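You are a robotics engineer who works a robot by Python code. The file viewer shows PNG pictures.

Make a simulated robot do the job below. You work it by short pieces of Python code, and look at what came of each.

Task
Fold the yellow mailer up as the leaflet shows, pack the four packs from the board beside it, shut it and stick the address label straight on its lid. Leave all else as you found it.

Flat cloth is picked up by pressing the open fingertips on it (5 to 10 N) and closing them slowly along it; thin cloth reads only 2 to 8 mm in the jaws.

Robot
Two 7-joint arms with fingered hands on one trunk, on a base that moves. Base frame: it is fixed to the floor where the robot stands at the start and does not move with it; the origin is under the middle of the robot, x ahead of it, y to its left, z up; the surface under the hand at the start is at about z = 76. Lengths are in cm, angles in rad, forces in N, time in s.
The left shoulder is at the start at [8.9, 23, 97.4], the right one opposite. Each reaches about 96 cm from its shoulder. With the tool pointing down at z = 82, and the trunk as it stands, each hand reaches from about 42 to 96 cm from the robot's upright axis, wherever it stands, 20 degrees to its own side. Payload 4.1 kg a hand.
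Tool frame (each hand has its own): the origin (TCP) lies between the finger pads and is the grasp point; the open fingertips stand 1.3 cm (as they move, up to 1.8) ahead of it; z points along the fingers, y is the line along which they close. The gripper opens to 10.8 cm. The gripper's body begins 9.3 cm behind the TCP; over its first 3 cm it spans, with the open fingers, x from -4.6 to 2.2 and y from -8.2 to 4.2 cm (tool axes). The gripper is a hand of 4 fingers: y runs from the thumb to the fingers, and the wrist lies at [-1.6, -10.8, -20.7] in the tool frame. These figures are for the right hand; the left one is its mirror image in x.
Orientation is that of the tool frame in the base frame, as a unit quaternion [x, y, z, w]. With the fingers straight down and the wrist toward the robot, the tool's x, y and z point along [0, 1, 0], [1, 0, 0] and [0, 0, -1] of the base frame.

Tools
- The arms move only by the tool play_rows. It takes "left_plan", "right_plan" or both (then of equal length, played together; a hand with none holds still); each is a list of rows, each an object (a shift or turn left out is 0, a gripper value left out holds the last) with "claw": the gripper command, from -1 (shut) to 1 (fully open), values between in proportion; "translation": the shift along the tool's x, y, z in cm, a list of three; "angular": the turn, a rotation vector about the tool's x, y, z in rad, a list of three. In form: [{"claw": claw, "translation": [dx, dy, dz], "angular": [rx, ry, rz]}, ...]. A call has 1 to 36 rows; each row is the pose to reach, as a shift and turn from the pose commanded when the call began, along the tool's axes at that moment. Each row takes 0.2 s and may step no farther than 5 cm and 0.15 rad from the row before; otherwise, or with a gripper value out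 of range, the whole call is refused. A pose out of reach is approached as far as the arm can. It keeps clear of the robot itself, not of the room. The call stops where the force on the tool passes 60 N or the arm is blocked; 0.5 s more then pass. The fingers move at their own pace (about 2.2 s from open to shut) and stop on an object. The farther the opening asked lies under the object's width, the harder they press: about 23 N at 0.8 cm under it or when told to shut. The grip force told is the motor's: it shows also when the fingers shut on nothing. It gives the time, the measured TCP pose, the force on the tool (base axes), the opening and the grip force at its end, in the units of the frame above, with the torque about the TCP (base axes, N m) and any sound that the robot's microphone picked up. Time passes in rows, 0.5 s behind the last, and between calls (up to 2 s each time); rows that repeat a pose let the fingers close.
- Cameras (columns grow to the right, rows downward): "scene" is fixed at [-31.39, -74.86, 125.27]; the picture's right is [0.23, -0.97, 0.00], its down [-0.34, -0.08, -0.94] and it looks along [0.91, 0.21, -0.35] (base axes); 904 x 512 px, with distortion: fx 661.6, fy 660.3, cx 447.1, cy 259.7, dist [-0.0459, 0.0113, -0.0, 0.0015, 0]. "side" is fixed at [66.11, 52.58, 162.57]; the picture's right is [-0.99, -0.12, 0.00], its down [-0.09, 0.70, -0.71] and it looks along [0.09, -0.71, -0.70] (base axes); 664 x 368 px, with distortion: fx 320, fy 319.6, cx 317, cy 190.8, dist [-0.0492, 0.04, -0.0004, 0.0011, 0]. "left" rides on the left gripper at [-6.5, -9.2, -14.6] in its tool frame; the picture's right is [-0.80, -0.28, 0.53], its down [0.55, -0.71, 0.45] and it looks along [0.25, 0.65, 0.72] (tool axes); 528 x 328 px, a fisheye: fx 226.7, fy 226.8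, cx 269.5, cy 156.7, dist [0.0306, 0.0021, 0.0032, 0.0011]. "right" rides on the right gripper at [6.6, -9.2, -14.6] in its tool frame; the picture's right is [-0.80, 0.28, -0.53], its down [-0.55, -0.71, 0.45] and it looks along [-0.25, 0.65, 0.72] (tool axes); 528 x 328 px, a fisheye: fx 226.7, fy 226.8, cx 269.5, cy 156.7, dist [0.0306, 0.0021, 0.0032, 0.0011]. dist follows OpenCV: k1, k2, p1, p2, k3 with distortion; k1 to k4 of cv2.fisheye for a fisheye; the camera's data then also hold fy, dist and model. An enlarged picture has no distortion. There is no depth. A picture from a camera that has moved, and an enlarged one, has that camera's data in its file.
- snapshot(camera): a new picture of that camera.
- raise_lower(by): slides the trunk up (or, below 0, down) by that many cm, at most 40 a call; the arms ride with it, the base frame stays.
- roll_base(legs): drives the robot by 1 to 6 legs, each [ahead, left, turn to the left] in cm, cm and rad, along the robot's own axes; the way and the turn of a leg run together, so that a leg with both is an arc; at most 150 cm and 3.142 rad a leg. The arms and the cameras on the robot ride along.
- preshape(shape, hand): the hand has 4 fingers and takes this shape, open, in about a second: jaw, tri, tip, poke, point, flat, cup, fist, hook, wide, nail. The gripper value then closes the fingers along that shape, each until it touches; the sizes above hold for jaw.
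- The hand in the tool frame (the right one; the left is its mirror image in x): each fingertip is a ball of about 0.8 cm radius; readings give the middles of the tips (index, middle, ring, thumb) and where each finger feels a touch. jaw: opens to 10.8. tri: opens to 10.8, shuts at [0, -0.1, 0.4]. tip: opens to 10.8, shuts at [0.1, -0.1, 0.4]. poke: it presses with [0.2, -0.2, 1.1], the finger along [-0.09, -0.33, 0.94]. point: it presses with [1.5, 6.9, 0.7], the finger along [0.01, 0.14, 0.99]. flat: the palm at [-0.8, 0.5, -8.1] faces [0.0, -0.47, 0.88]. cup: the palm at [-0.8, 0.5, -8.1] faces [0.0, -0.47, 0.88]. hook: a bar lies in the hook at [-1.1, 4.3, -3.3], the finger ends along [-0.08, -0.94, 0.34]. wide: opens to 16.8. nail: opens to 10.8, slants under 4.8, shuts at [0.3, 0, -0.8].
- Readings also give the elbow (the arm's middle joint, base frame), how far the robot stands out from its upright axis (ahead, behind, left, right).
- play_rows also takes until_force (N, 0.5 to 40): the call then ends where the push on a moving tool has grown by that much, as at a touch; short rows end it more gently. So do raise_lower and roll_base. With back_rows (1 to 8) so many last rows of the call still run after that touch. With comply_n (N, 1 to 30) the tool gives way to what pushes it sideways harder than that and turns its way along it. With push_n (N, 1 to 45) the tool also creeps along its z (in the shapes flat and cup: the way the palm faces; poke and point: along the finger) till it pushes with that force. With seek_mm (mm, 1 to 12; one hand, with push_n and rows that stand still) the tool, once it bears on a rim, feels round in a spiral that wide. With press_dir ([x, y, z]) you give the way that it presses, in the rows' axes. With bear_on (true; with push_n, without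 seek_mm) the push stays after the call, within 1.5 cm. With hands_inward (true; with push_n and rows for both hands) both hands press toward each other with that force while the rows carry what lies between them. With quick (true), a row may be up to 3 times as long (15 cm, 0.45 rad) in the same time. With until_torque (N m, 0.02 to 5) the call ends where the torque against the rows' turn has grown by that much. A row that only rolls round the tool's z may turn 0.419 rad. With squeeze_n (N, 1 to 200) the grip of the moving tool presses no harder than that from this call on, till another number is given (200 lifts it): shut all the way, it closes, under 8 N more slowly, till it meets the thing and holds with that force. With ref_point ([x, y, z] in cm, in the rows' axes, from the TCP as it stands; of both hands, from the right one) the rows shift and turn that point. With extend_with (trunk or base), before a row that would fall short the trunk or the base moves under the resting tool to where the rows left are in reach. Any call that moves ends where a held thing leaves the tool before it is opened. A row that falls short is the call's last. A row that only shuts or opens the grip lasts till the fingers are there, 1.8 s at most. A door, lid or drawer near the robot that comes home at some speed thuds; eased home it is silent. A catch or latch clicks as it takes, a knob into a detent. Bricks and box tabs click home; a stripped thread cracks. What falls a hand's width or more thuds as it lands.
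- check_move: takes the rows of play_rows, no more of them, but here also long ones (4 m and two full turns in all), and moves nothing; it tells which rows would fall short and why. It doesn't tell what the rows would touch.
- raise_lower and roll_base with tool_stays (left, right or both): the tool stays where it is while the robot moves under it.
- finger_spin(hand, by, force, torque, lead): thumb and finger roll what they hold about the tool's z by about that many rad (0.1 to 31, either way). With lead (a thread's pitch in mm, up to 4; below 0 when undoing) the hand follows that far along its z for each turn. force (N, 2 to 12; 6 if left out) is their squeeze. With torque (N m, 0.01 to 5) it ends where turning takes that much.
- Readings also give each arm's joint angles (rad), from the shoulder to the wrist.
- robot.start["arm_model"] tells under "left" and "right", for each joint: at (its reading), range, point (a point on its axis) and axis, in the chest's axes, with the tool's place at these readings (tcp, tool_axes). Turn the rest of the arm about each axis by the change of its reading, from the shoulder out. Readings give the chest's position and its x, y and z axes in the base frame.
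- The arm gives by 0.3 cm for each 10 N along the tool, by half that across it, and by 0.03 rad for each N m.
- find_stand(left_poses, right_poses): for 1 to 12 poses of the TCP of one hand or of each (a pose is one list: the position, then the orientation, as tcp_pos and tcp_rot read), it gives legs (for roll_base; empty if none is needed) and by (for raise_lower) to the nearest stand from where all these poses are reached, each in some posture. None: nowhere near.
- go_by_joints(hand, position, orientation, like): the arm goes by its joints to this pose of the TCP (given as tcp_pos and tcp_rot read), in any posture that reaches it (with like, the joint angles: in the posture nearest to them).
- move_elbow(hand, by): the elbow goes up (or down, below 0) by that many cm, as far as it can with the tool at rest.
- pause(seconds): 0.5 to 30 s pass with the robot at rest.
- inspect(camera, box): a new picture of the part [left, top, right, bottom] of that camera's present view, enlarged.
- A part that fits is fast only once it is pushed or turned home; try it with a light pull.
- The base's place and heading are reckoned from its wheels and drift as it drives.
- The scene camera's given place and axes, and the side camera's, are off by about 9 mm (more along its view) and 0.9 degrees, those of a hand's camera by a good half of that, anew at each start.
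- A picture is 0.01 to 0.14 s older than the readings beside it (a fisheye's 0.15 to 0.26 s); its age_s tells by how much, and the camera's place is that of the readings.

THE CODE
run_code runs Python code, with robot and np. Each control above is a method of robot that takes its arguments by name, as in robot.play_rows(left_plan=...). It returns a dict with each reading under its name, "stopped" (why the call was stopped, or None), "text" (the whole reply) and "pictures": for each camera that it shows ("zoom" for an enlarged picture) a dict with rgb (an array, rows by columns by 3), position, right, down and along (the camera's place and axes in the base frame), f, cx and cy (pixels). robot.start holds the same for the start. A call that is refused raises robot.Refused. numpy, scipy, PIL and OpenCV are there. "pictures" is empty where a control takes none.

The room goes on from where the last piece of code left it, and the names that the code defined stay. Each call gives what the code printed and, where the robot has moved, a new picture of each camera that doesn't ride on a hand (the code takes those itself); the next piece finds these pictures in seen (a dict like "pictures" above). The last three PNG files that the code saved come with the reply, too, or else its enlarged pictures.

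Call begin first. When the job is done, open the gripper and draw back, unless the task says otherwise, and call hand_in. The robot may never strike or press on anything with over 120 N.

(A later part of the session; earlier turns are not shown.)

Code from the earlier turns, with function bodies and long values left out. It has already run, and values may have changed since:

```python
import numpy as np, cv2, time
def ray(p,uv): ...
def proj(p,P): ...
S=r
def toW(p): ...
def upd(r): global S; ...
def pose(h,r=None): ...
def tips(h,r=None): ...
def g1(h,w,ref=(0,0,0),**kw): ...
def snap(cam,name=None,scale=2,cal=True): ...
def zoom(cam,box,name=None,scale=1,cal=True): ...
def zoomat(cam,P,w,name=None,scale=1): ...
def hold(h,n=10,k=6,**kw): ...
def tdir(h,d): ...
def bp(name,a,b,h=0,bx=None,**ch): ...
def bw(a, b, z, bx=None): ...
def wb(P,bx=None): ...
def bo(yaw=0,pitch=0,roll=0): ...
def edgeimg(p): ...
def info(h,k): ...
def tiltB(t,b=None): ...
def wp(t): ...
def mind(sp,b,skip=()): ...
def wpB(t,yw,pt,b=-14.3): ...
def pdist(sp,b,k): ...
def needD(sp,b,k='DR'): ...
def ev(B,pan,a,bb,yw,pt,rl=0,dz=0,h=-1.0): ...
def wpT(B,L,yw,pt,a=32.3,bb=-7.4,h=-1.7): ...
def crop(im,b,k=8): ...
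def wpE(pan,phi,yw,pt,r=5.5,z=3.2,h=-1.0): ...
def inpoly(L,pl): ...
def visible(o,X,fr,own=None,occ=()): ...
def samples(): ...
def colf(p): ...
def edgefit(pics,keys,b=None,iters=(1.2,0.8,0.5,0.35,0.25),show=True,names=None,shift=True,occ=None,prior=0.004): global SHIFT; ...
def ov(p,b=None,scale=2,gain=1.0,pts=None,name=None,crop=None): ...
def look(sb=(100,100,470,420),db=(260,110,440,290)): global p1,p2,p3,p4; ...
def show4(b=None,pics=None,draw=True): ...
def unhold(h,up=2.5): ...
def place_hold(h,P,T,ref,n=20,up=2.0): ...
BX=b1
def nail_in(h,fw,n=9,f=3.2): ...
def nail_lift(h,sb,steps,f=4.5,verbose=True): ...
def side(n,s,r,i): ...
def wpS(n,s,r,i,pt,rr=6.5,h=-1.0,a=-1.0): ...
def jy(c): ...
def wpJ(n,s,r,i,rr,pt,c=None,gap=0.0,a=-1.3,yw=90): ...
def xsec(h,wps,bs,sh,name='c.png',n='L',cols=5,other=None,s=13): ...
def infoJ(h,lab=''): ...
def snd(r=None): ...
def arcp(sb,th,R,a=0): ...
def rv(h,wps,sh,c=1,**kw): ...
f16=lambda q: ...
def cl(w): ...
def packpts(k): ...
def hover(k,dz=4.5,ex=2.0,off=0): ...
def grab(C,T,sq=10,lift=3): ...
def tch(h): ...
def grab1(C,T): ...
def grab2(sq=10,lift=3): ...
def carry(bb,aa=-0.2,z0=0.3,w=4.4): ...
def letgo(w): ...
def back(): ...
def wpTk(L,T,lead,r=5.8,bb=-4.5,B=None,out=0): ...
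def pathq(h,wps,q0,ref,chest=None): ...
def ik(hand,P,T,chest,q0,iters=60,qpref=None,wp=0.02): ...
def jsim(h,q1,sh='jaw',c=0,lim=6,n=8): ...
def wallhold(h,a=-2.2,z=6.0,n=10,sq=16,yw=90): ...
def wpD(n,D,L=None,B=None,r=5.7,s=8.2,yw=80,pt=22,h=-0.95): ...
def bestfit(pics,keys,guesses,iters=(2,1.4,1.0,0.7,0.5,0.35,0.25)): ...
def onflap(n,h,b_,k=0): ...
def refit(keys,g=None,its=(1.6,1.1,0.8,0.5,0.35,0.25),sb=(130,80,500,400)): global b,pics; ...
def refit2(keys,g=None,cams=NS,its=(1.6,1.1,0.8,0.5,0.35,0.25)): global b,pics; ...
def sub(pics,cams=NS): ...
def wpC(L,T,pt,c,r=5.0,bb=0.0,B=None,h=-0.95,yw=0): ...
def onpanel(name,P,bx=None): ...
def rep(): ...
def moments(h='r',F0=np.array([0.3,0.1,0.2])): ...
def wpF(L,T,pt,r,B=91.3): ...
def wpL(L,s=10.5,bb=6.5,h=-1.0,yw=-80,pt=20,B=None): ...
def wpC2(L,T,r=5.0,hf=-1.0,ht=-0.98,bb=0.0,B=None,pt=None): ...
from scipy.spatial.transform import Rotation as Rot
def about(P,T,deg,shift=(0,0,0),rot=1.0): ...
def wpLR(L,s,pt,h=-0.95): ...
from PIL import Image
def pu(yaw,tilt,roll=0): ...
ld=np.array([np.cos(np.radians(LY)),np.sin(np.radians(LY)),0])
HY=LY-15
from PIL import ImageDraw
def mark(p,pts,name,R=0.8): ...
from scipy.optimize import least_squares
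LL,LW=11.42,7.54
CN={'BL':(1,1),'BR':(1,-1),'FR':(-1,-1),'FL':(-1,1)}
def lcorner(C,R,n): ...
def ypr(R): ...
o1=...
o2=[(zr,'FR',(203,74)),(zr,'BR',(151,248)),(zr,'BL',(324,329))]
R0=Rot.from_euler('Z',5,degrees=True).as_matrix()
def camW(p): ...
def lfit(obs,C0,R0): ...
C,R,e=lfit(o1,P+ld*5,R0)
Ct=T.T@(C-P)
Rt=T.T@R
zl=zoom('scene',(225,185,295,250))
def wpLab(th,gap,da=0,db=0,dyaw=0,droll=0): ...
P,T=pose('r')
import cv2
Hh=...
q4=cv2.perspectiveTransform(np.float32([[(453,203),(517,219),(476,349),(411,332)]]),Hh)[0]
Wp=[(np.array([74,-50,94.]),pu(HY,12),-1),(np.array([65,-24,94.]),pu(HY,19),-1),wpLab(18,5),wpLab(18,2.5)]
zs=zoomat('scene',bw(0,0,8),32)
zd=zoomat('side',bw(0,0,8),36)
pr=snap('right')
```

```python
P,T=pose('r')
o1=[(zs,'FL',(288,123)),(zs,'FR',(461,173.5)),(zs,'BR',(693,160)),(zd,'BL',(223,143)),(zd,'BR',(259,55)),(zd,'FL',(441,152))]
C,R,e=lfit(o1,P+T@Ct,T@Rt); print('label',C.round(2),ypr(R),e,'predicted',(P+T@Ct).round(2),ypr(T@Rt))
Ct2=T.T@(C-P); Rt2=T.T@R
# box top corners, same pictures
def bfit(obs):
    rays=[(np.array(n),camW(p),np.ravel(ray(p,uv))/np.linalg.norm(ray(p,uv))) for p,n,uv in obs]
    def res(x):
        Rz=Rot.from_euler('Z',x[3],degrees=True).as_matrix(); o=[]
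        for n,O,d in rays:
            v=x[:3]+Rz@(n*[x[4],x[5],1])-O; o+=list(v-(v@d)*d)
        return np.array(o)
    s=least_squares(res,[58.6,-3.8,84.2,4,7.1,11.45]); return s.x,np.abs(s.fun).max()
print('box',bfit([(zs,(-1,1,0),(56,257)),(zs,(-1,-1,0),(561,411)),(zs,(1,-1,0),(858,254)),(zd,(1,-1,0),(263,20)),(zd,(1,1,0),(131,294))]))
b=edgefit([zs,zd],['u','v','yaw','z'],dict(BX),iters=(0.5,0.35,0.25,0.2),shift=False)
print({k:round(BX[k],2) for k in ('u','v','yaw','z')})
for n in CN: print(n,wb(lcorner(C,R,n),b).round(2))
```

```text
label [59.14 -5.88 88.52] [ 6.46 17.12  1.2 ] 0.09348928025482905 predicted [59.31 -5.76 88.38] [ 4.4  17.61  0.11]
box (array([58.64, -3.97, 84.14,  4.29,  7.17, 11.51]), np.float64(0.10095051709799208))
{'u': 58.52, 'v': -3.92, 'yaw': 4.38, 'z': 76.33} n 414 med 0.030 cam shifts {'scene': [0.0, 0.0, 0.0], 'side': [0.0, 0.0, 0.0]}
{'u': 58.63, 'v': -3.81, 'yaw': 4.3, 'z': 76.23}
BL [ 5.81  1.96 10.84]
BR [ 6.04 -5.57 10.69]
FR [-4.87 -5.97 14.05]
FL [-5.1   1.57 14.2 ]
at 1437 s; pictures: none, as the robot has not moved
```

```python
from scipy.ndimage import map_coordinates, gaussian_filter
def ledge(pl,C0,R0,fit_size=False,its=(0.5,0.3,0.2,0.15),show=None,size=None):
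    x=np.r_[C0,0,0,0,(size if size is not None else (LL,LW))]
    cs=np.array([(1,1),(1,-1),(-1,-1),(-1,1)],float)
    def pts(x,loc):
        R=Rot.from_rotvec(x[3:6]).as_matrix()@R0; return x[:3]+(loc*[x[6]/2,x[7]/2,1])@R.T
    loc=[];nrm=[];tg=[]
    for i in range(4):
        a_,b_=cs[i],cs[(i+1)%4]; m=(a_+b_)/2
        for t_ in np.linspace(0.04,0.96,40): loc.append([*(a_+(b_-a_)*t_),0]); nrm.append([*m,0]); tg.append([*((b_-a_)/2),0])
    loc,nrm,tg=map(np.array,(loc,nrm,tg))
    for w in its:
        ob=[]
        for p in pl:
            im=gaussian_filter(p['rgb'][:,:,2].astype(float),0.8)
            U=proj(p,pts(x,loc)); Tn=proj(p,pts(x,loc+tg*0.01))-U; Tn/=np.linalg.norm(Tn,axis=1)[:,None]
            N=np.c_[-Tn[:,1],Tn[:,0]]; sg=np.sign(((proj(p,pts(x,loc+nrm*0.01))-U)*N).sum(1)); N*=sg[:,None]
            sc=p['f']/np.linalg.norm(x[:3]-camW(p)); ss=np.arange(-max(w*sc,2.5),max(w*sc,2.5)+.01,0.25)
            Q=U[:,None,:]+ss[None,:,None]*N[:,None,:]
            val=map_coordinates(im,[Q[...,1],Q[...,0]],order=1,mode='nearest'); g=-(np.gradient(val,axis=1))*4
            k=g.argmax(1); gm=g.max(1); top=np.percentile(map_coordinates(im,proj(p,pts(x,loc*0.93))[:,::-1].T,order=1),75)
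            ins=map_coordinates(im,(U+ss[k][:,None]*N-2.5*N)[:,::-1].T,order=1)
            ok=(gm>0.12*top)&(ins>0.8*top)&(k>0)&(k<len(ss)-1)
            ob.append((p,ok,U+ss[k][:,None]*N,N,sc))
        def res(y):
            xx=np.r_[y,x[6:]] if not fit_size else y
            return np.concatenate([(((proj(p,pts(xx,loc))-E)*N).sum(1)/sc)[ok] for p,ok,E,N,sc in ob])
        s=least_squares(res,x if fit_size else x[:6],loss='soft_l1',f_scale=0.03); x[:len(s.x)]=s.x
    R=Rot.from_rotvec(x[3:6]).as_matrix()@R0
    print('n',[int(o[1].sum()) for o in ob],'med %.3f'%np.median(np.abs(s.fun)),'size',x[6:].round(2))
    if show:
        ims=[]
        for p,ok,E,N,sc in ob:
            im=Image.fromarray(p['rgb']); d=ImageDraw.Draw(im)
            for u_ in E[ok]: d.point(tuple(u_),fill=(255,0,0)); 
            for u_ in proj(p,pts(x,loc)): d.point(tuple(u_),fill=(0,255,255))
            ims.append(np.array(im))
        Hm=max(i.shape[0] for i in ims); Image.fromarray(np.concatenate([np.pad(i,((0,Hm-i.shape[0]),(0,0),(0,0))) for i in ims],1)).save(show)
    return x[:3].copy(),R,x[6:].copy()
zs=zoomat('scene',C,22); zd=zoomat('side',C,26); zr=zoomat('right',C,16)
for fs in (True,False):
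    C1,R1,sz=ledge([zs,zd],C,R,fit_size=fs,show='c.png'); print(C1.round(2),ypr(R1))
C3,R3,_=ledge([zr],P+T@np.array([-0.92,-0.52,4.51]),T@Rt,show='d.png'); print('hand cam',(T.T@(C3-P)).round(2),ypr(R3))
```

```text
n [130, 130] med 0.016 size [11.35  7.64]
[59.08 -5.75 88.61] [ 6.47 16.67  1.98]
n [129, 129] med 0.029 size [11.42  7.54]
[59.07 -5.75 88.61] [ 6.17 16.78  1.7 ]
n [120] med 0.002 size [11.42  7.54]
hand cam [-1.15 -0.68  4.24] [ 6.35 16.97  2.34]
at 1437 s; pictures: c.png, d.png
```

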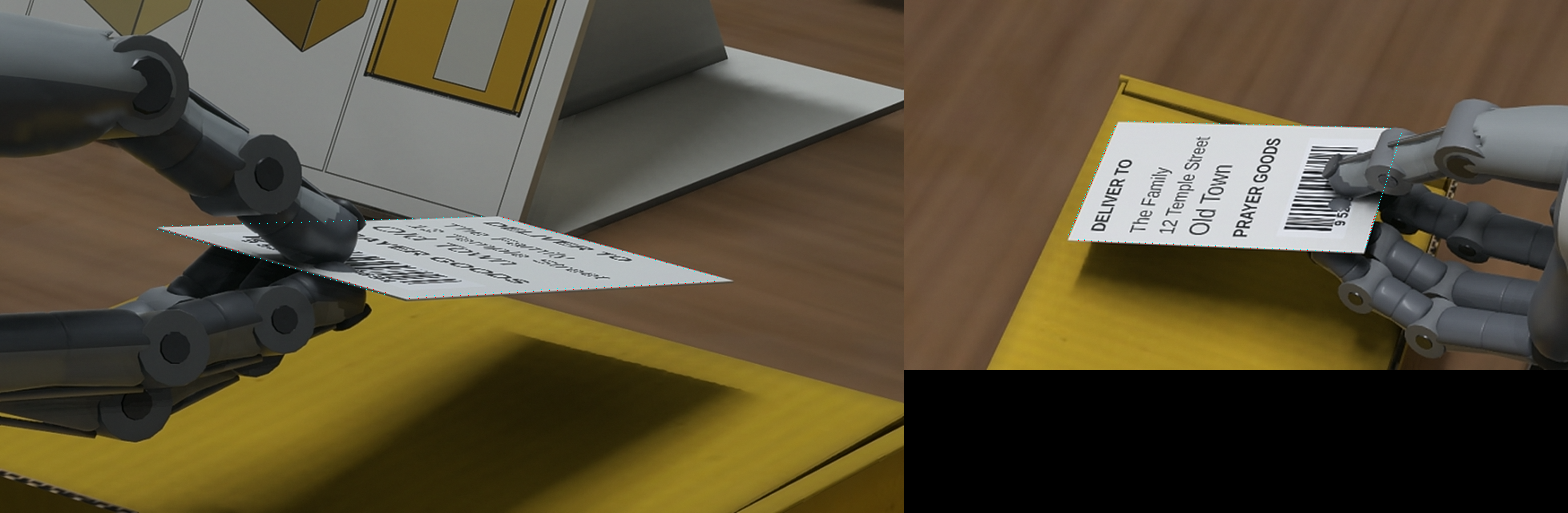

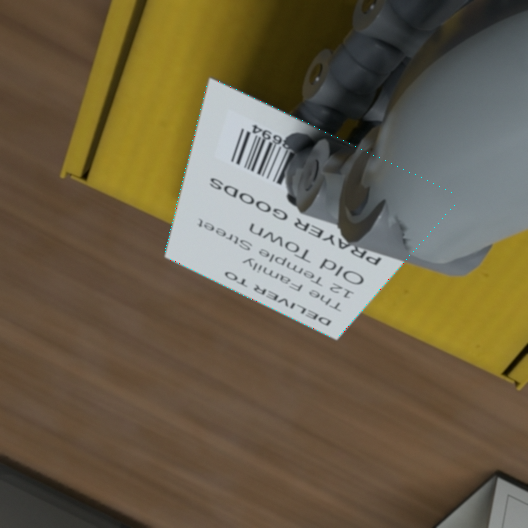

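```python
LL,LW=11.38,7.6
C1,R1,sz=ledge([zs,zd],C1,R1)
BX.update(u=58.57,v=-3.94,yaw=4.33)
Ct=T.T@(C1-P); Rt=T.T@R1
w=wpLab(18,0.7); assert rv('r',[w,wpLab(18,0)],'jaw',-1,lim=2)
g1('r',[w],dp=0.5,hold=3,until_force=2); infoJ('r')
def labmeas(show='c.png'):
    global zs,zd,C1,R1,P,T
    P,T=pose('r'); Cg=P+T@Ct
    zs=zoomat('scene',Cg,22); zd=zoomat('side',Cg,26)
    C1,R1,sz=ledge([zs,zd],Cg,T@Rt,show=show); print('label ypr',ypr(R1),'box yaw',BX['yaw'])
    for n in CN: print(n,wb(lcorner(C1,R1,n)).round(2),end=' ')
    print()
labmeas()
```

```text
n [131, 130] med 0.018 size [11.38  7.6 ]
0 ok m0.30 j4 q6 -1.6 ez117 F:ring2 1.2,mid2 1.3 | L:mid2 1.3,ring2 1.3 | T:mid2 1.4,ring2 1.5
1 ok m0.31 j4 q6 -1.6 ez119 F:ring2 0.5,mid2 0.6 | L:mid2 0.6,ring2 0.7 | T:mid2 0.7,ring2 0.8
 mid [-3.72 -1.19 11.25] th [-3.72 -2.09 12.47] w 0.0 gf 10.4 F [ 0.  -0.  -0.5] oth [ 0.4 -0.1  0.2] touch xx-x [] 
n [131, 132] med 0.017 size [11.38  7.6 ]
label ypr [ 4.46 17.97  0.33] box yaw 4.33
BL [5.79 1.79 8.82] BR [ 5.79 -5.81  8.78] FR [-5.03 -5.84 12.29] FL [-5.03  1.76 12.33]
at 1439 s; pictures: scene, side, c.png
```

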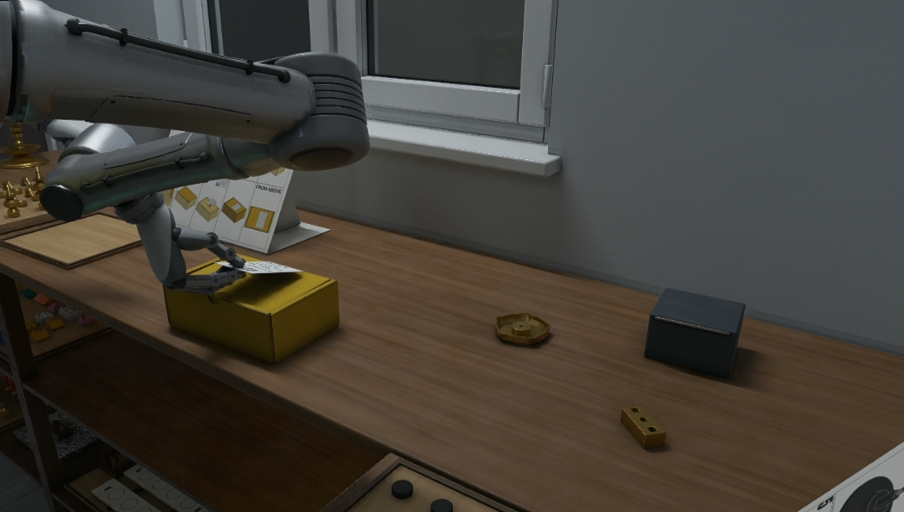

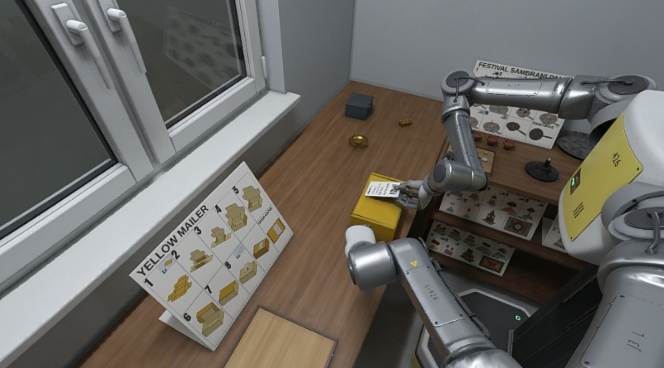

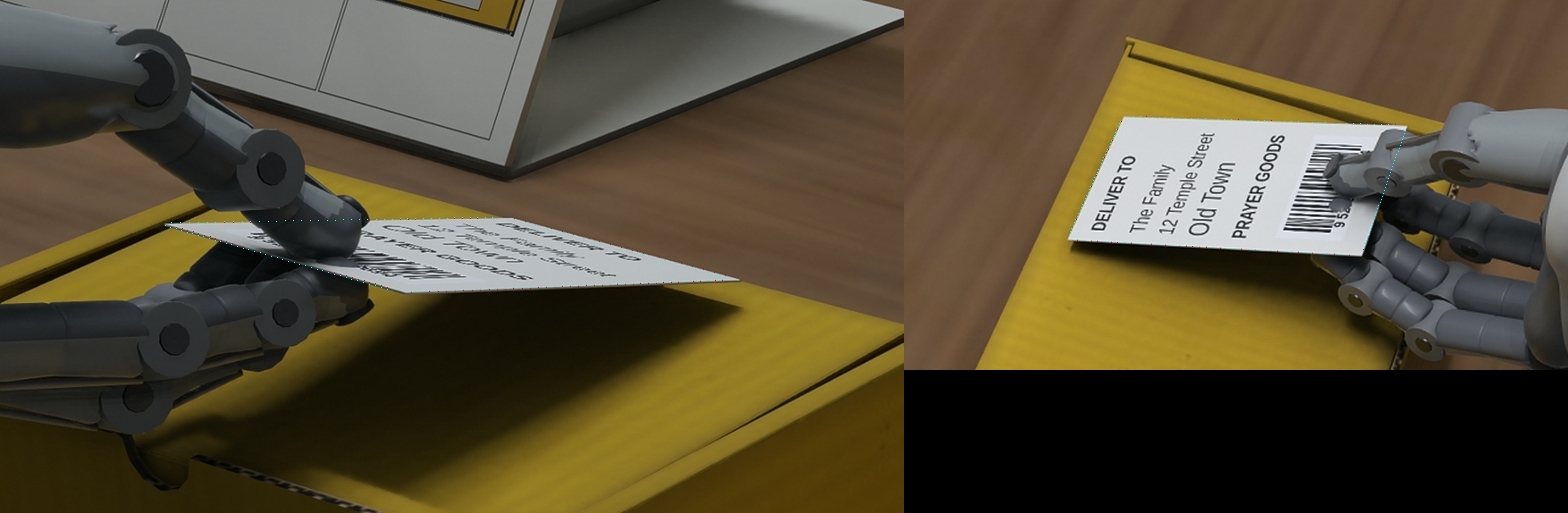

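```python
w=wpLab(21.5,-0.05,da=-0.08,db=-0.03); assert rv('r',[w],'jaw',-1,lim=2)
g1('r',[w],dp=0.2,da=0.015,hold=3,until_force=2); infoJ('r'); snd()
labmeas()
LP=np.array(S['left_fingertips'][0]); print(LP)
Ws=[(bw(3,14,17),bo(-75,14)),(bw(5.3,2,13.5),bo(-85,18)),(bw(5.3,-2,11),bo(-85,18)),(bw(5.3,-2,9.2),bo(-85,18))]
rv('l',Ws,'point',ref=LP,lim=3)
```

```text
0 ok m0.31 j4 q6 -1.6 ez118 F:ring2 1.3,mid2 1.3 | L:mid2 1.3,ring2 1.4 | T:mid2 1.4,ring2 1.5
 mid [-3.64 -1.29 11.12] th [-3.57 -2.17 12.34] w 0.0 gf 10.0 F [ 0.2  0.  -0. ] oth [-0.1 -0.1 -0.2] touch xx-x [] 
n [133, 132] med 0.017 size [11.38  7.6 ]
label ypr [ 4.36 20.95 -0.3 ] box yaw 4.33
BL [5.69 1.85 8.15] BR [ 5.7  -5.75  8.19] FR [-4.92 -5.76 12.26] FL [-4.94  1.84 12.22] 
[-1.5   6.82  0.04]
0 ok m0.46 j4 q6 -0.5 ez116 
1 ok m0.76 j4 q6 -0.7 ez108 
2 ok m0.82 j4 q6 -0.7 ez106 B:idx3 2.6 | L:idx3 2.1
3 ok m0.86 j4 q6 -0.7 ez104 B:idx3 1.2,mid3 2.1 | L:idx3 0.3,th2 1.8
at 1440 s; pictures: scene, side, c.png
```

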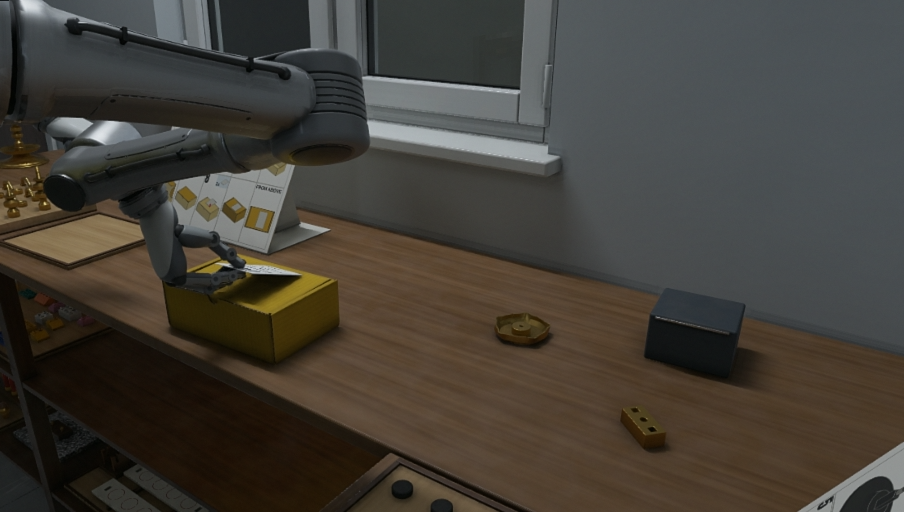

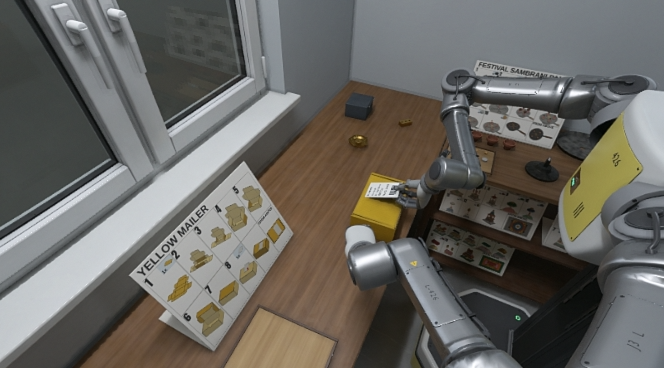

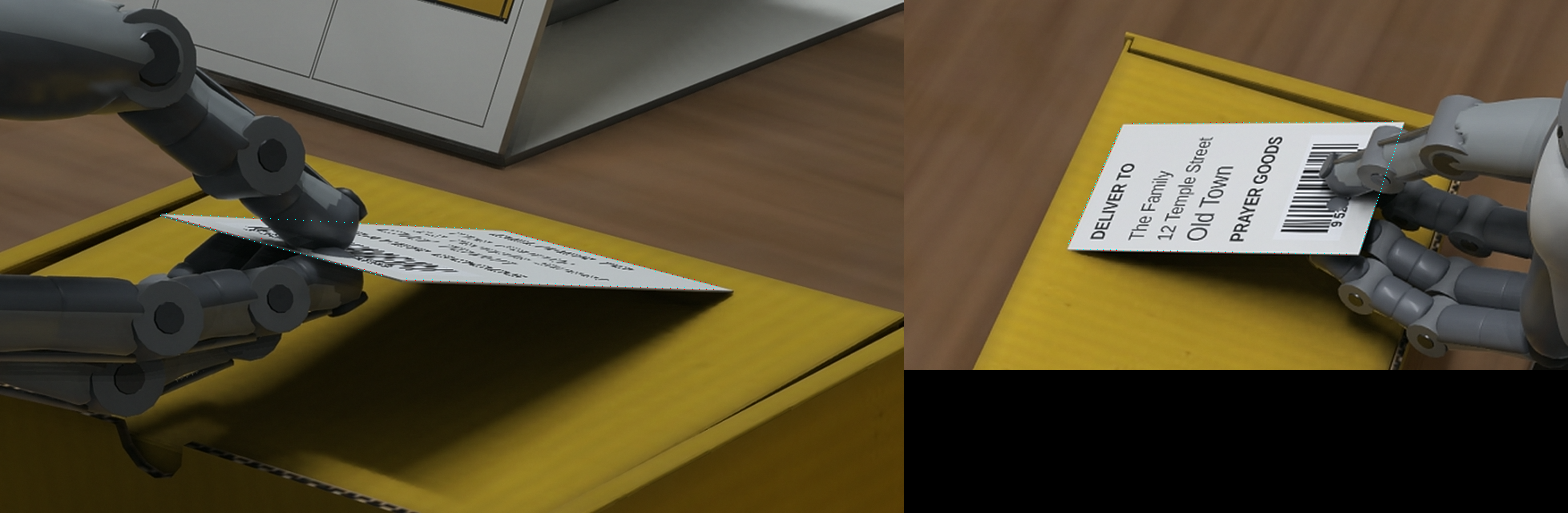

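```python
Tl=bo(-85,16)
Ws=[(bw(3,14,17),bo(-75,14)),(bw(4.9,2,13.5),Tl),(bw(4.8,-1.95,10.8),Tl)]
g1('l',Ws,LP,dp=1.8,hold=3); info('l',0)
pl=snap('left'); zl=zoomat('left',bw(3,-2,9),14); zs=zoomat('scene',bw(2,-2,9),18)
Image.fromarray(zl['rgb']).save('c.png'); Image.fromarray(zs['rgb']).save('d.png')
print(np.round(proj(zs,tips('l')[0])))
```

```text
tip [ 5.03 -2.17 10.75] F [ 0.1 -0.2 -0.2] other [-0.3 -0.1 -0.2] c None 
[[561. 125.]]
at 1445 s; pictures: scene, side, c.png, d.png
```

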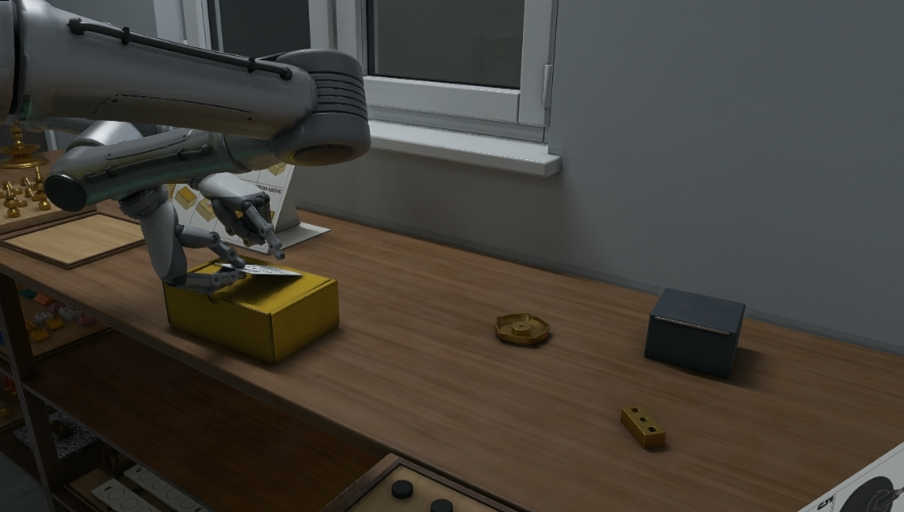

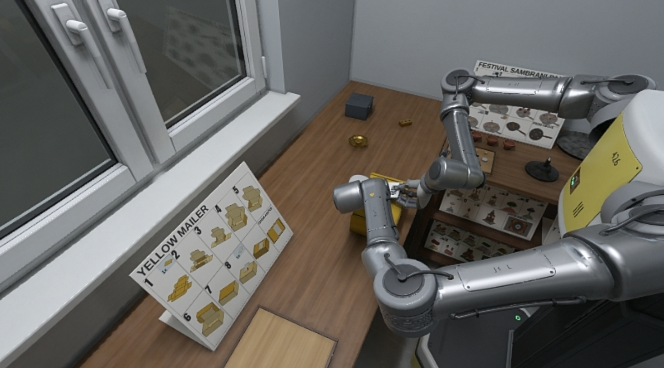

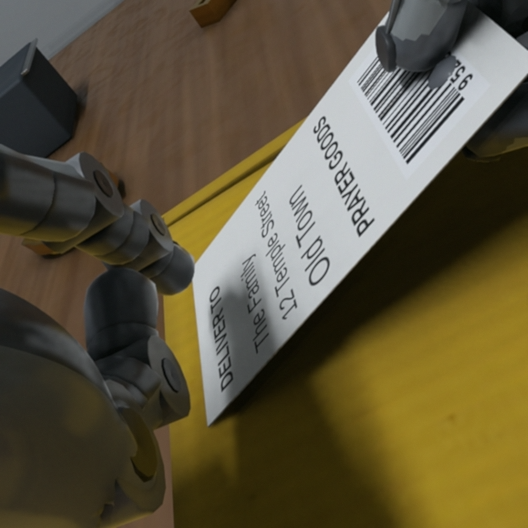

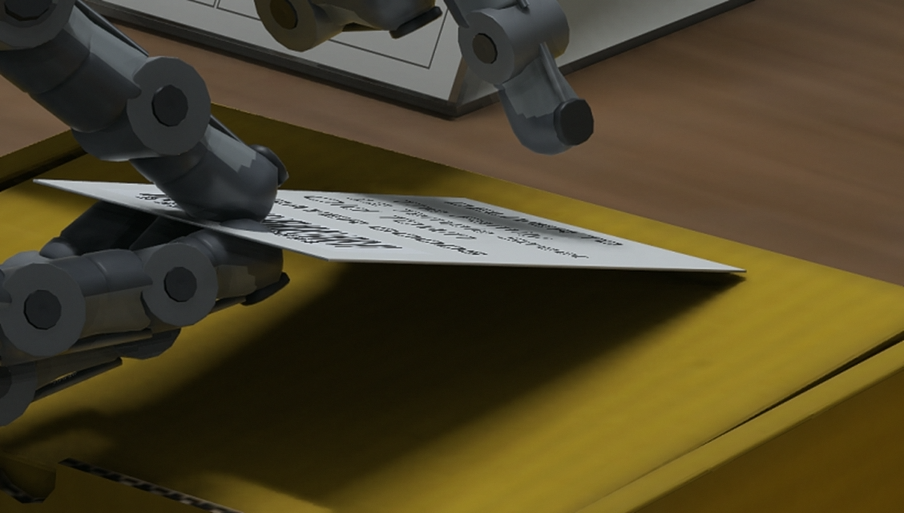

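```python
g1('l',[(bw(4.7,-1.95,9.8),Tl)],LP,dp=0.4)
g1('l',[(bw(4.7,-1.95,8.9),Tl)],LP,dp=0.1,until_force=1.5); info('l',0)
hold('l',2,6,press_dir=tdir('l',[0,0,-1])); info('l',0); snd(); infoJ('r')
P,T=pose('r'); Cg=P+T@Ct
zl=zoomat('left',bw(1,-2,9),18); zs=zoomat('scene',bw(1,-2,9),22)
C1,R1,sz=ledge([zs,zl],Cg,T@Rt,show='c.png'); print('label ypr',ypr(R1))
for n in CN: print(n,wb(lcorner(C1,R1,n)).round(2),end=' ')
```

```text
tip [ 4.76 -1.99  9.13] F [-0.7 -0.1  1.3] other [ 0.5 -0.4 -0.2] c [-0.2  -0.07 -0.6 ] stopped in row 10 (left hand): the force on the tool changed by as much as was asked; the commanded pose now lies on the row's line, as far along as the tool got
tip [ 4.42 -1.81  8.97] F [ 0.6 -0.3  1.9] other [-0.3  0.1 -0.2] c [-0.15  0.01 -0.53] 
 mid [-3.67 -1.33 11.12] th [-3.58 -2.2  12.32] w 0.0 gf 10.4 F [-0.3  0.1 -0.2] oth [ 0.6 -0.4  1.9] touch xx-x [] 
n [106, 80] med 0.014 size [11.38  7.6 ]
label ypr [ 3.89 21.06  0.17]
BL [5.79 1.83 8.09] BR [ 5.72 -5.77  8.07] FR [-4.9  -5.69 12.15] FL [-4.83  1.91 12.18]
at 1451 s; pictures: scene, side, c.png
```

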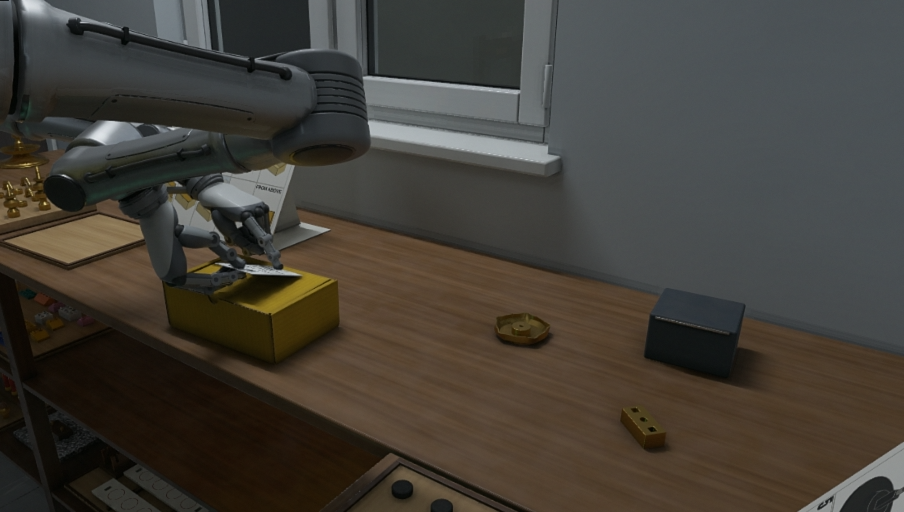

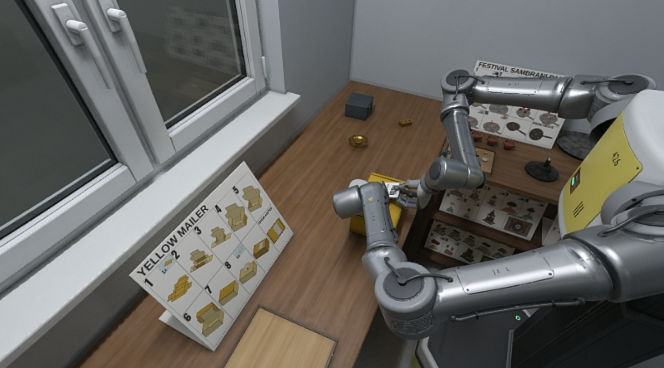

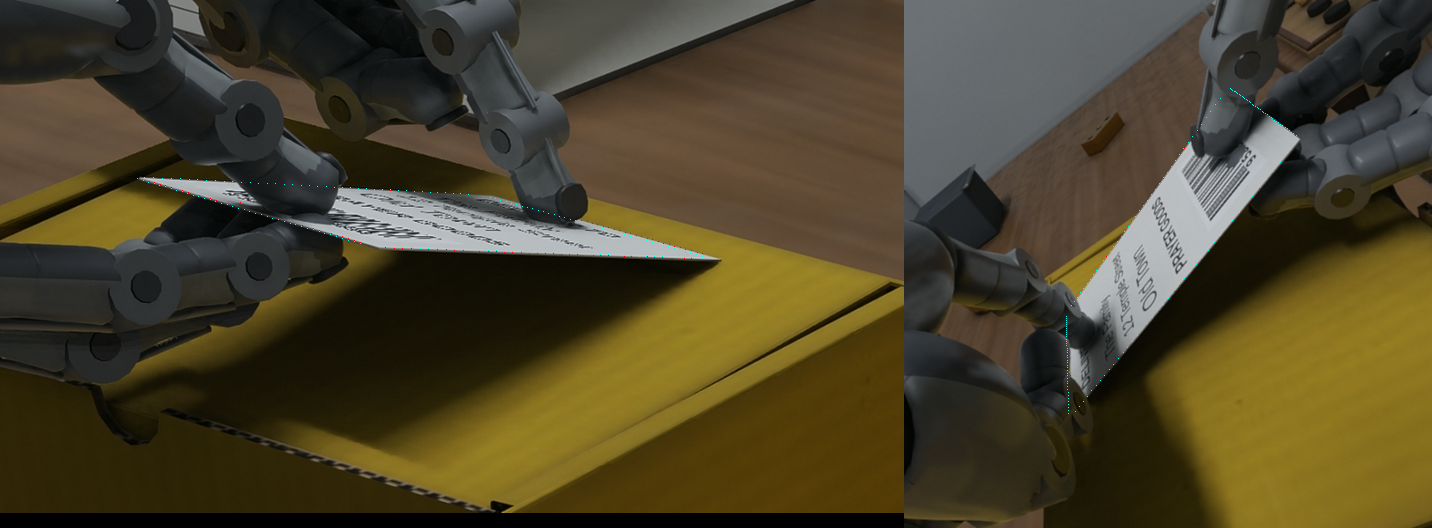

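```python
P,T0=pose('r'); tl0=np.degrees(np.arcsin(-T0[2,2])); print('tilt',tl0,'x axis',T0[:,0].round(3),[wb(t_).round(2) for t_ in tips('r')])
yw0=np.degrees(np.arctan2(-T0[0,0],T0[1,0]))+180; yw0=(yw0+180)%360-180; print(yw0)
def wpR(a,z,tilt,c,k=1.0):
    Ta=T0@Rot.from_rotvec([np.radians(tl0-tilt),0,0]).as_matrix()
    Tb=pu(yw0+6,tilt); T_=Rot.from_matrix(Ta)*Rot.from_rotvec(k*(Rot.from_matrix(Ta).inv()*Rot.from_matrix(Tb)).as_rotvec()); T_=T_.as_matrix()
    return (bw(a,-1.3,z)-T_@np.array([-0.97,jy(c),0.38]),T_,c)
seq=[(-3.85,10.75,tl0,-0.88,0),(-4.0,10.5,38,-0.75,0.3),(-4.3,9.9,46,-0.7,0.7),(-4.7,9.35,50,-0.7,1),(-5.6,9.2,50,-0.7,1),(-7.2,9.2,50,-0.7,1),(-9,10,48,-0.7,1)]
Wr=[wpR(*s) for s in seq]
for w in Wr: print(wb(w[0]).round(2),round(np.degrees(np.arcsin(-w[1][2,2])),1),[wb(w[0]+w[1]@np.array(v)).round(1) for v in ([0.9,jy(w[2]),0.4],[-2.8,jy(w[2]),0],[-0.1,-jy(w[2]),0.3])])
rv('r',Wr,'jaw',-0.75,lim=2)
```

```text
tilt 27.023602389493718 x axis [-0.15 -0.97  0.19] [array([-4.2 , -3.12, 11.32]), array([-3.67, -1.33, 11.12]), array([-3.71,  0.56, 10.85]), array([-3.58, -2.2 , 12.32])]
-9.091906838631076
[-3.84 -2.05 12.08] 27.0 [array([-4.3, -3.1, 11.1]), array([-3.8,  0.6, 10.6]), array([-3. , -2. , 12.9])]
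[-3.56 -2.18 12.  ] 38.1 [array([-4.4, -3.1, 10.7]), array([-3.9,  0.6, 10.5]), array([-2.4, -2.2, 12.9])]
[-3.56 -2.32 11.33] 46.2 [array([-4.6, -3.1, 10. ]), array([-4.3,  0.6, 10.1]), array([-2.2, -2.4, 12.2])]
[-3.86 -2.39 10.67] 50.0 [array([-4.9, -3.2,  9.3]), array([-4.7,  0.5,  9.6]), array([-2.4, -2.5, 11.5])]
[-4.76 -2.39 10.52] 50.0 [array([-5.8, -3.2,  9.2]), array([-5.6,  0.5,  9.5]), array([-3.3, -2.5, 11.3])]
[-6.36 -2.39 10.52] 50.0 [array([-7.4, -3.2,  9.2]), array([-7.2,  0.5,  9.5]), array([-4.9, -2.5, 11.3])]
[-8.2  -2.38 11.35] 48.0 [array([-9.2, -3.2, 10. ]), array([-9. ,  0.5, 10.3]), array([-6.8, -2.5, 12.2])]
0 ok m0.31 j4 q6 -1.6 ez118 F:ring2 1.2,mid2 1.2 | L:mid2 1.2,ring2 1.3 | T:mid2 1.4,ring2 1.4
1 ok m0.34 j4 q6 -1.4 ez120 F:mid2 1.9,mid3 1.9 | L:mid3 1.8,ring3 1.8
2 ok m0.36 j4 q6 -1.3 ez121 F:mid2 1.7,mid3 1.7 | L:mid3 1.2,idx3 1.4 | T:mid3 1.8,mid2 1.9
3 ok m0.36 j4 q6 -1.3 ez120 F:mid3 1.2,mid2 1.3 | L:mid3 0.7,idx3 0.7 | T:mid3 1.3,idx3 1.5
4 ok m0.34 j4 q6 -1.3 ez120 F:mid3 0.9,idx3 1.0 | L:mid3 0.6,idx3 0.6 | T:mid3 1.0,idx3 1.0
5 ok m0.29 j4 q6 -1.3 ez119 F:mid3 0.6,idx3 0.6 | L:mid3 0.6,idx3 0.7 | T:mid3 0.7,idx3 0.8
6 ok m0.21 j4 q6 -1.3 ez119 F:mid3 1.9
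at 1451 s; pictures: none, as the robot has not moved
```

```python
g1('r',Wr[:1],dp=0.15,hold=2); infoJ('r'); info('l',0); snd()
g1('r',Wr[1:4],dp=0.15,da=0.025,hold=3,until_force=3); infoJ('r'); info('l',0); snd()
zl=zoomat('left',bw(0,-2,9),18); zs=zoomat('scene',bw(0,-2,9),22)
th=9; Rg=Rot.from_euler('ZY',[BX['yaw'],th],degrees=True).as_matrix(); Cg=bw(5.72,-1.97,8.1)-Rg@[LL/2,0,0]
C1,R1,sz=ledge([zs,zl],Cg,Rg,its=(0.9,0.6,0.4,0.25,0.15),show='c.png'); print('label ypr',ypr(R1))
for n in CN: print(n,wb(lcorner(C1,R1,n)).round(2),end=' ')
```

```text
mid [-3.5  -1.15 11.12] th [-3.03 -2.13 12.82] w 0.27 gf 0.0 F [ 0.2 -0.1 -0.5] oth [0.4 0.1 2.6] touch None [] 
tip [ 4.46 -1.81  9.01] F [0.3 0.2 2.6] other [ 0.2 -0.  -0.5] c [-0.04 -0.08 -0.49] 
 mid [-4.55 -1.26  9.16] th [-2.4  -2.54 11.3 ] w 1.31 gf 0.1 F [-0.1  0.  -0.1] oth [ 0.3 -0.6  1.3] touch --x- [] 
tip [ 4.64 -1.66  8.9 ] F [ 0.3 -0.5  1.3] other [-0.1  0.  -0.1] c [-0.01 -0.13 -0.64] 
n [102, 90] med 0.013 size [11.38  7.6 ]
label ypr [ 4.17 12.29  0.21]
BL [5.6  1.65 8.06] BR [ 5.57 -5.95  8.04] FR [-5.55 -5.92 10.46] FL [-5.52  1.68 10.49]
at 1457 s; pictures: scene, side, c.png
```

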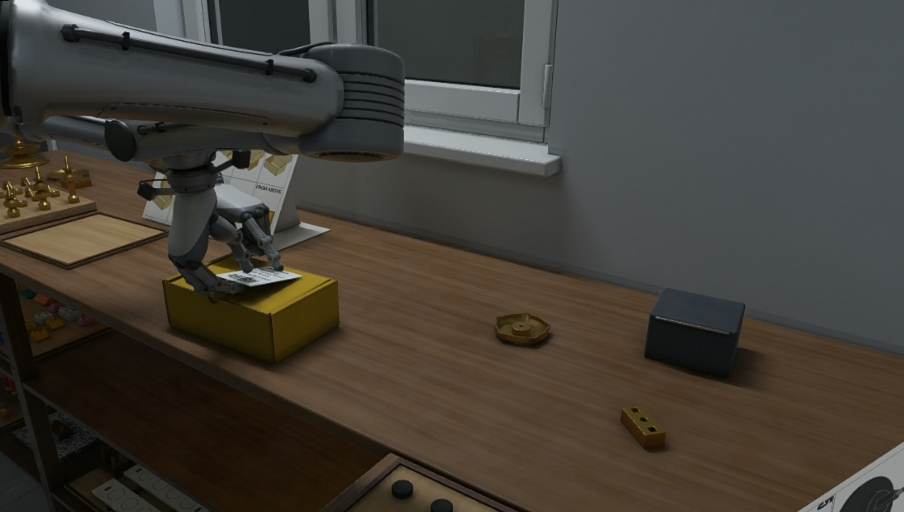

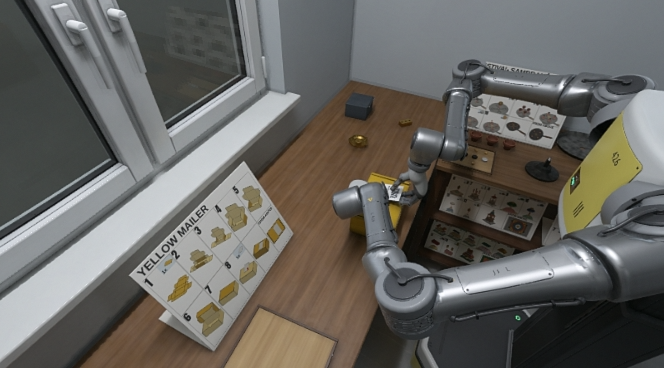

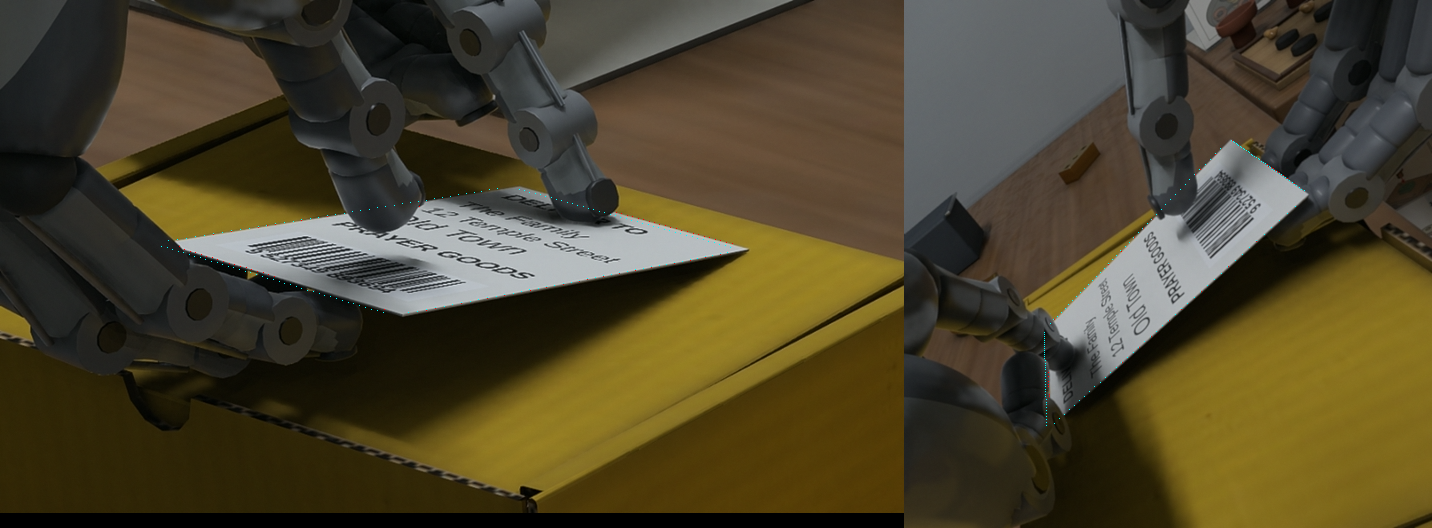

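```python
upd(robot.pause(seconds=1.0)); info('l',0)
Wr2=[wpR(-5.6,9.3,50,-0.7),wpR(-6.3,9.25,50,-0.7)]
g1('r',Wr2,dp=0.1,hold=3,until_force=3); infoJ('r'); info('l',0); snd()
def labmeas2(th):
    global zl,zs,C1,R1
    zl=zoomat('left',bw(0,-2,9),18); zs=zoomat('scene',bw(0,-2,9),22)
    Rg=Rot.from_euler('ZY',[BX['yaw'],th],degrees=True).as_matrix(); Cg=bw(5.6,-2.1,8.08)-Rg@[LL/2,0,0]
    C1,R1,sz=ledge([zs,zl],Cg,Rg,its=(1.0,0.6,0.4,0.25,0.15),show='c.png'); print('label ypr',ypr(R1))
    for n in CN: print(n,wb(lcorner(C1,R1,n)).round(2),end=' ')
    print()
labmeas2(6)
```

```text
tip [ 4.44 -1.77  8.9 ] F [0.4 0.  2.4] other [-0.2  0.   0.1] c [-0.04 -0.07 -0.58] 
 mid [-6.31 -1.28  9.19] th [-4.15 -2.55 11.32] w 1.35 gf 0.1 F [-0.2  0.2 -0.2] oth [ 0.1 -0.   1.4] touch None [] 
tip [ 4.43 -1.77  8.89] F [ 0.1 -0.   1.4] other [-0.2  0.2 -0.2] c [-0.06 -0.12 -0.54] 
n [61, 99] med 0.007 size [11.38  7.6 ]
label ypr [4.08 7.71 0.15]
BL [5.57 1.69 7.99] BR [ 5.53 -5.91  7.97] FR [-5.74 -5.86  9.49] FL [-5.71  1.74  9.51]
at 1463 s; pictures: scene, side, c.png
```

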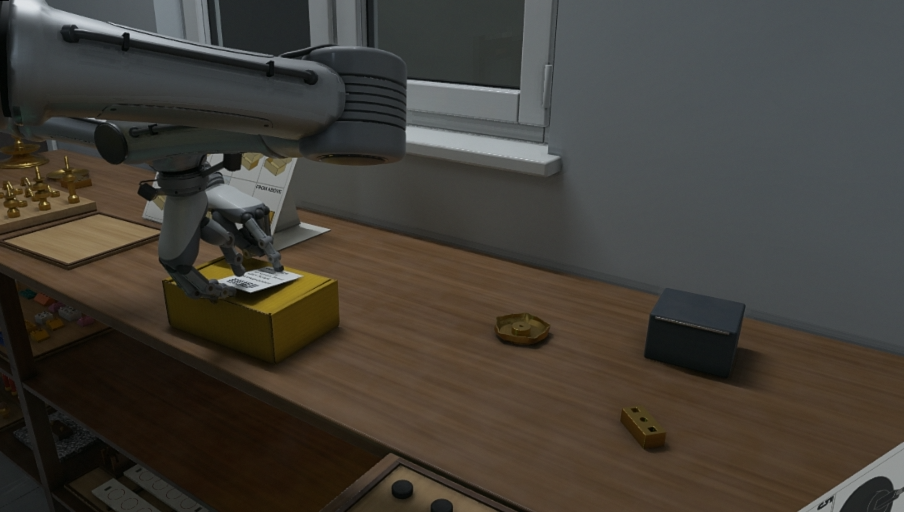

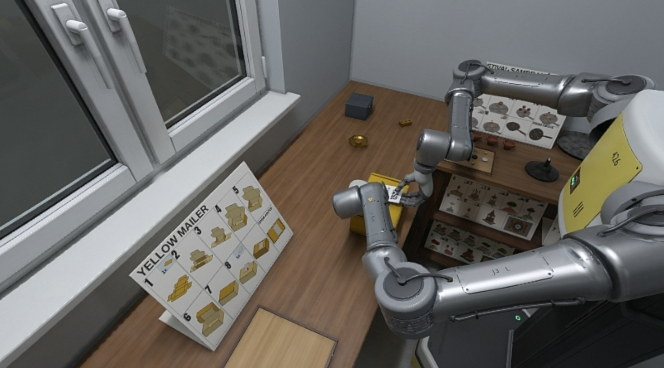

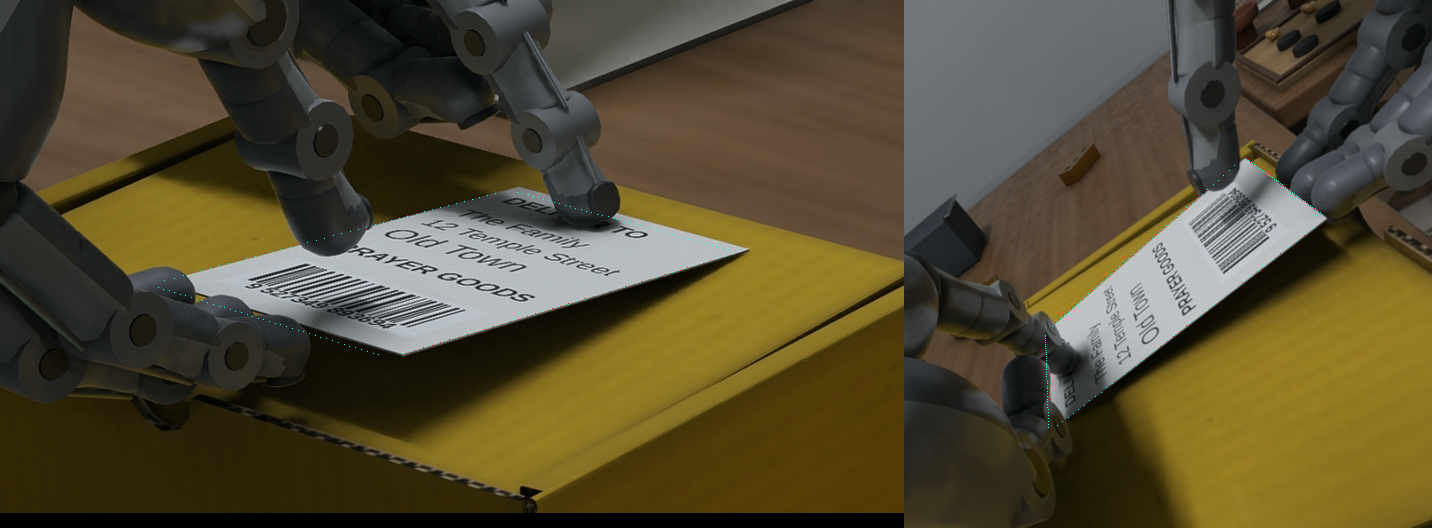

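```python
upd(robot.pause(seconds=0.8))
g1('r',[wpR(-6.6,9.1,50,-0.7),wpR(-7.2,9.05,50,-0.7)],dp=0.06,hold=3,until_force=3); infoJ('r'); info('l',0); snd()
upd(robot.pause(seconds=1.0)); info('l',0); snd()
labmeas2(0)
```

```text
mid [-7.08 -1.39  9.01] th [-4.92 -2.65 11.14] w 1.35 gf 0.1 F [ 0.2 -0.1 -0.1] oth [-0.3 -0.5  2.1] touch None [] 
tip [ 4.57 -2.15  8.59] F [-0.3 -0.6  2.1] other [ 0.2 -0.1 -0.1] c [-0.06  0.07 -0.65] 
tip [ 4.58 -2.19  8.57] F [-0.   0.2  2.5] other [ 0.1  0.  -0.1] c [-0.01  0.09 -0.58] 
n [93, 96] med 0.015 size [11.38  7.6 ]
label ypr [ 4.63 -1.75  0.2 ]
BL [5.54 1.6  8.04] BR [ 5.58 -6.    8.01] FR [-5.79 -6.06  7.66] FL [-5.83  1.54  7.69]
at 1469 s; pictures: scene, side, c.png
```

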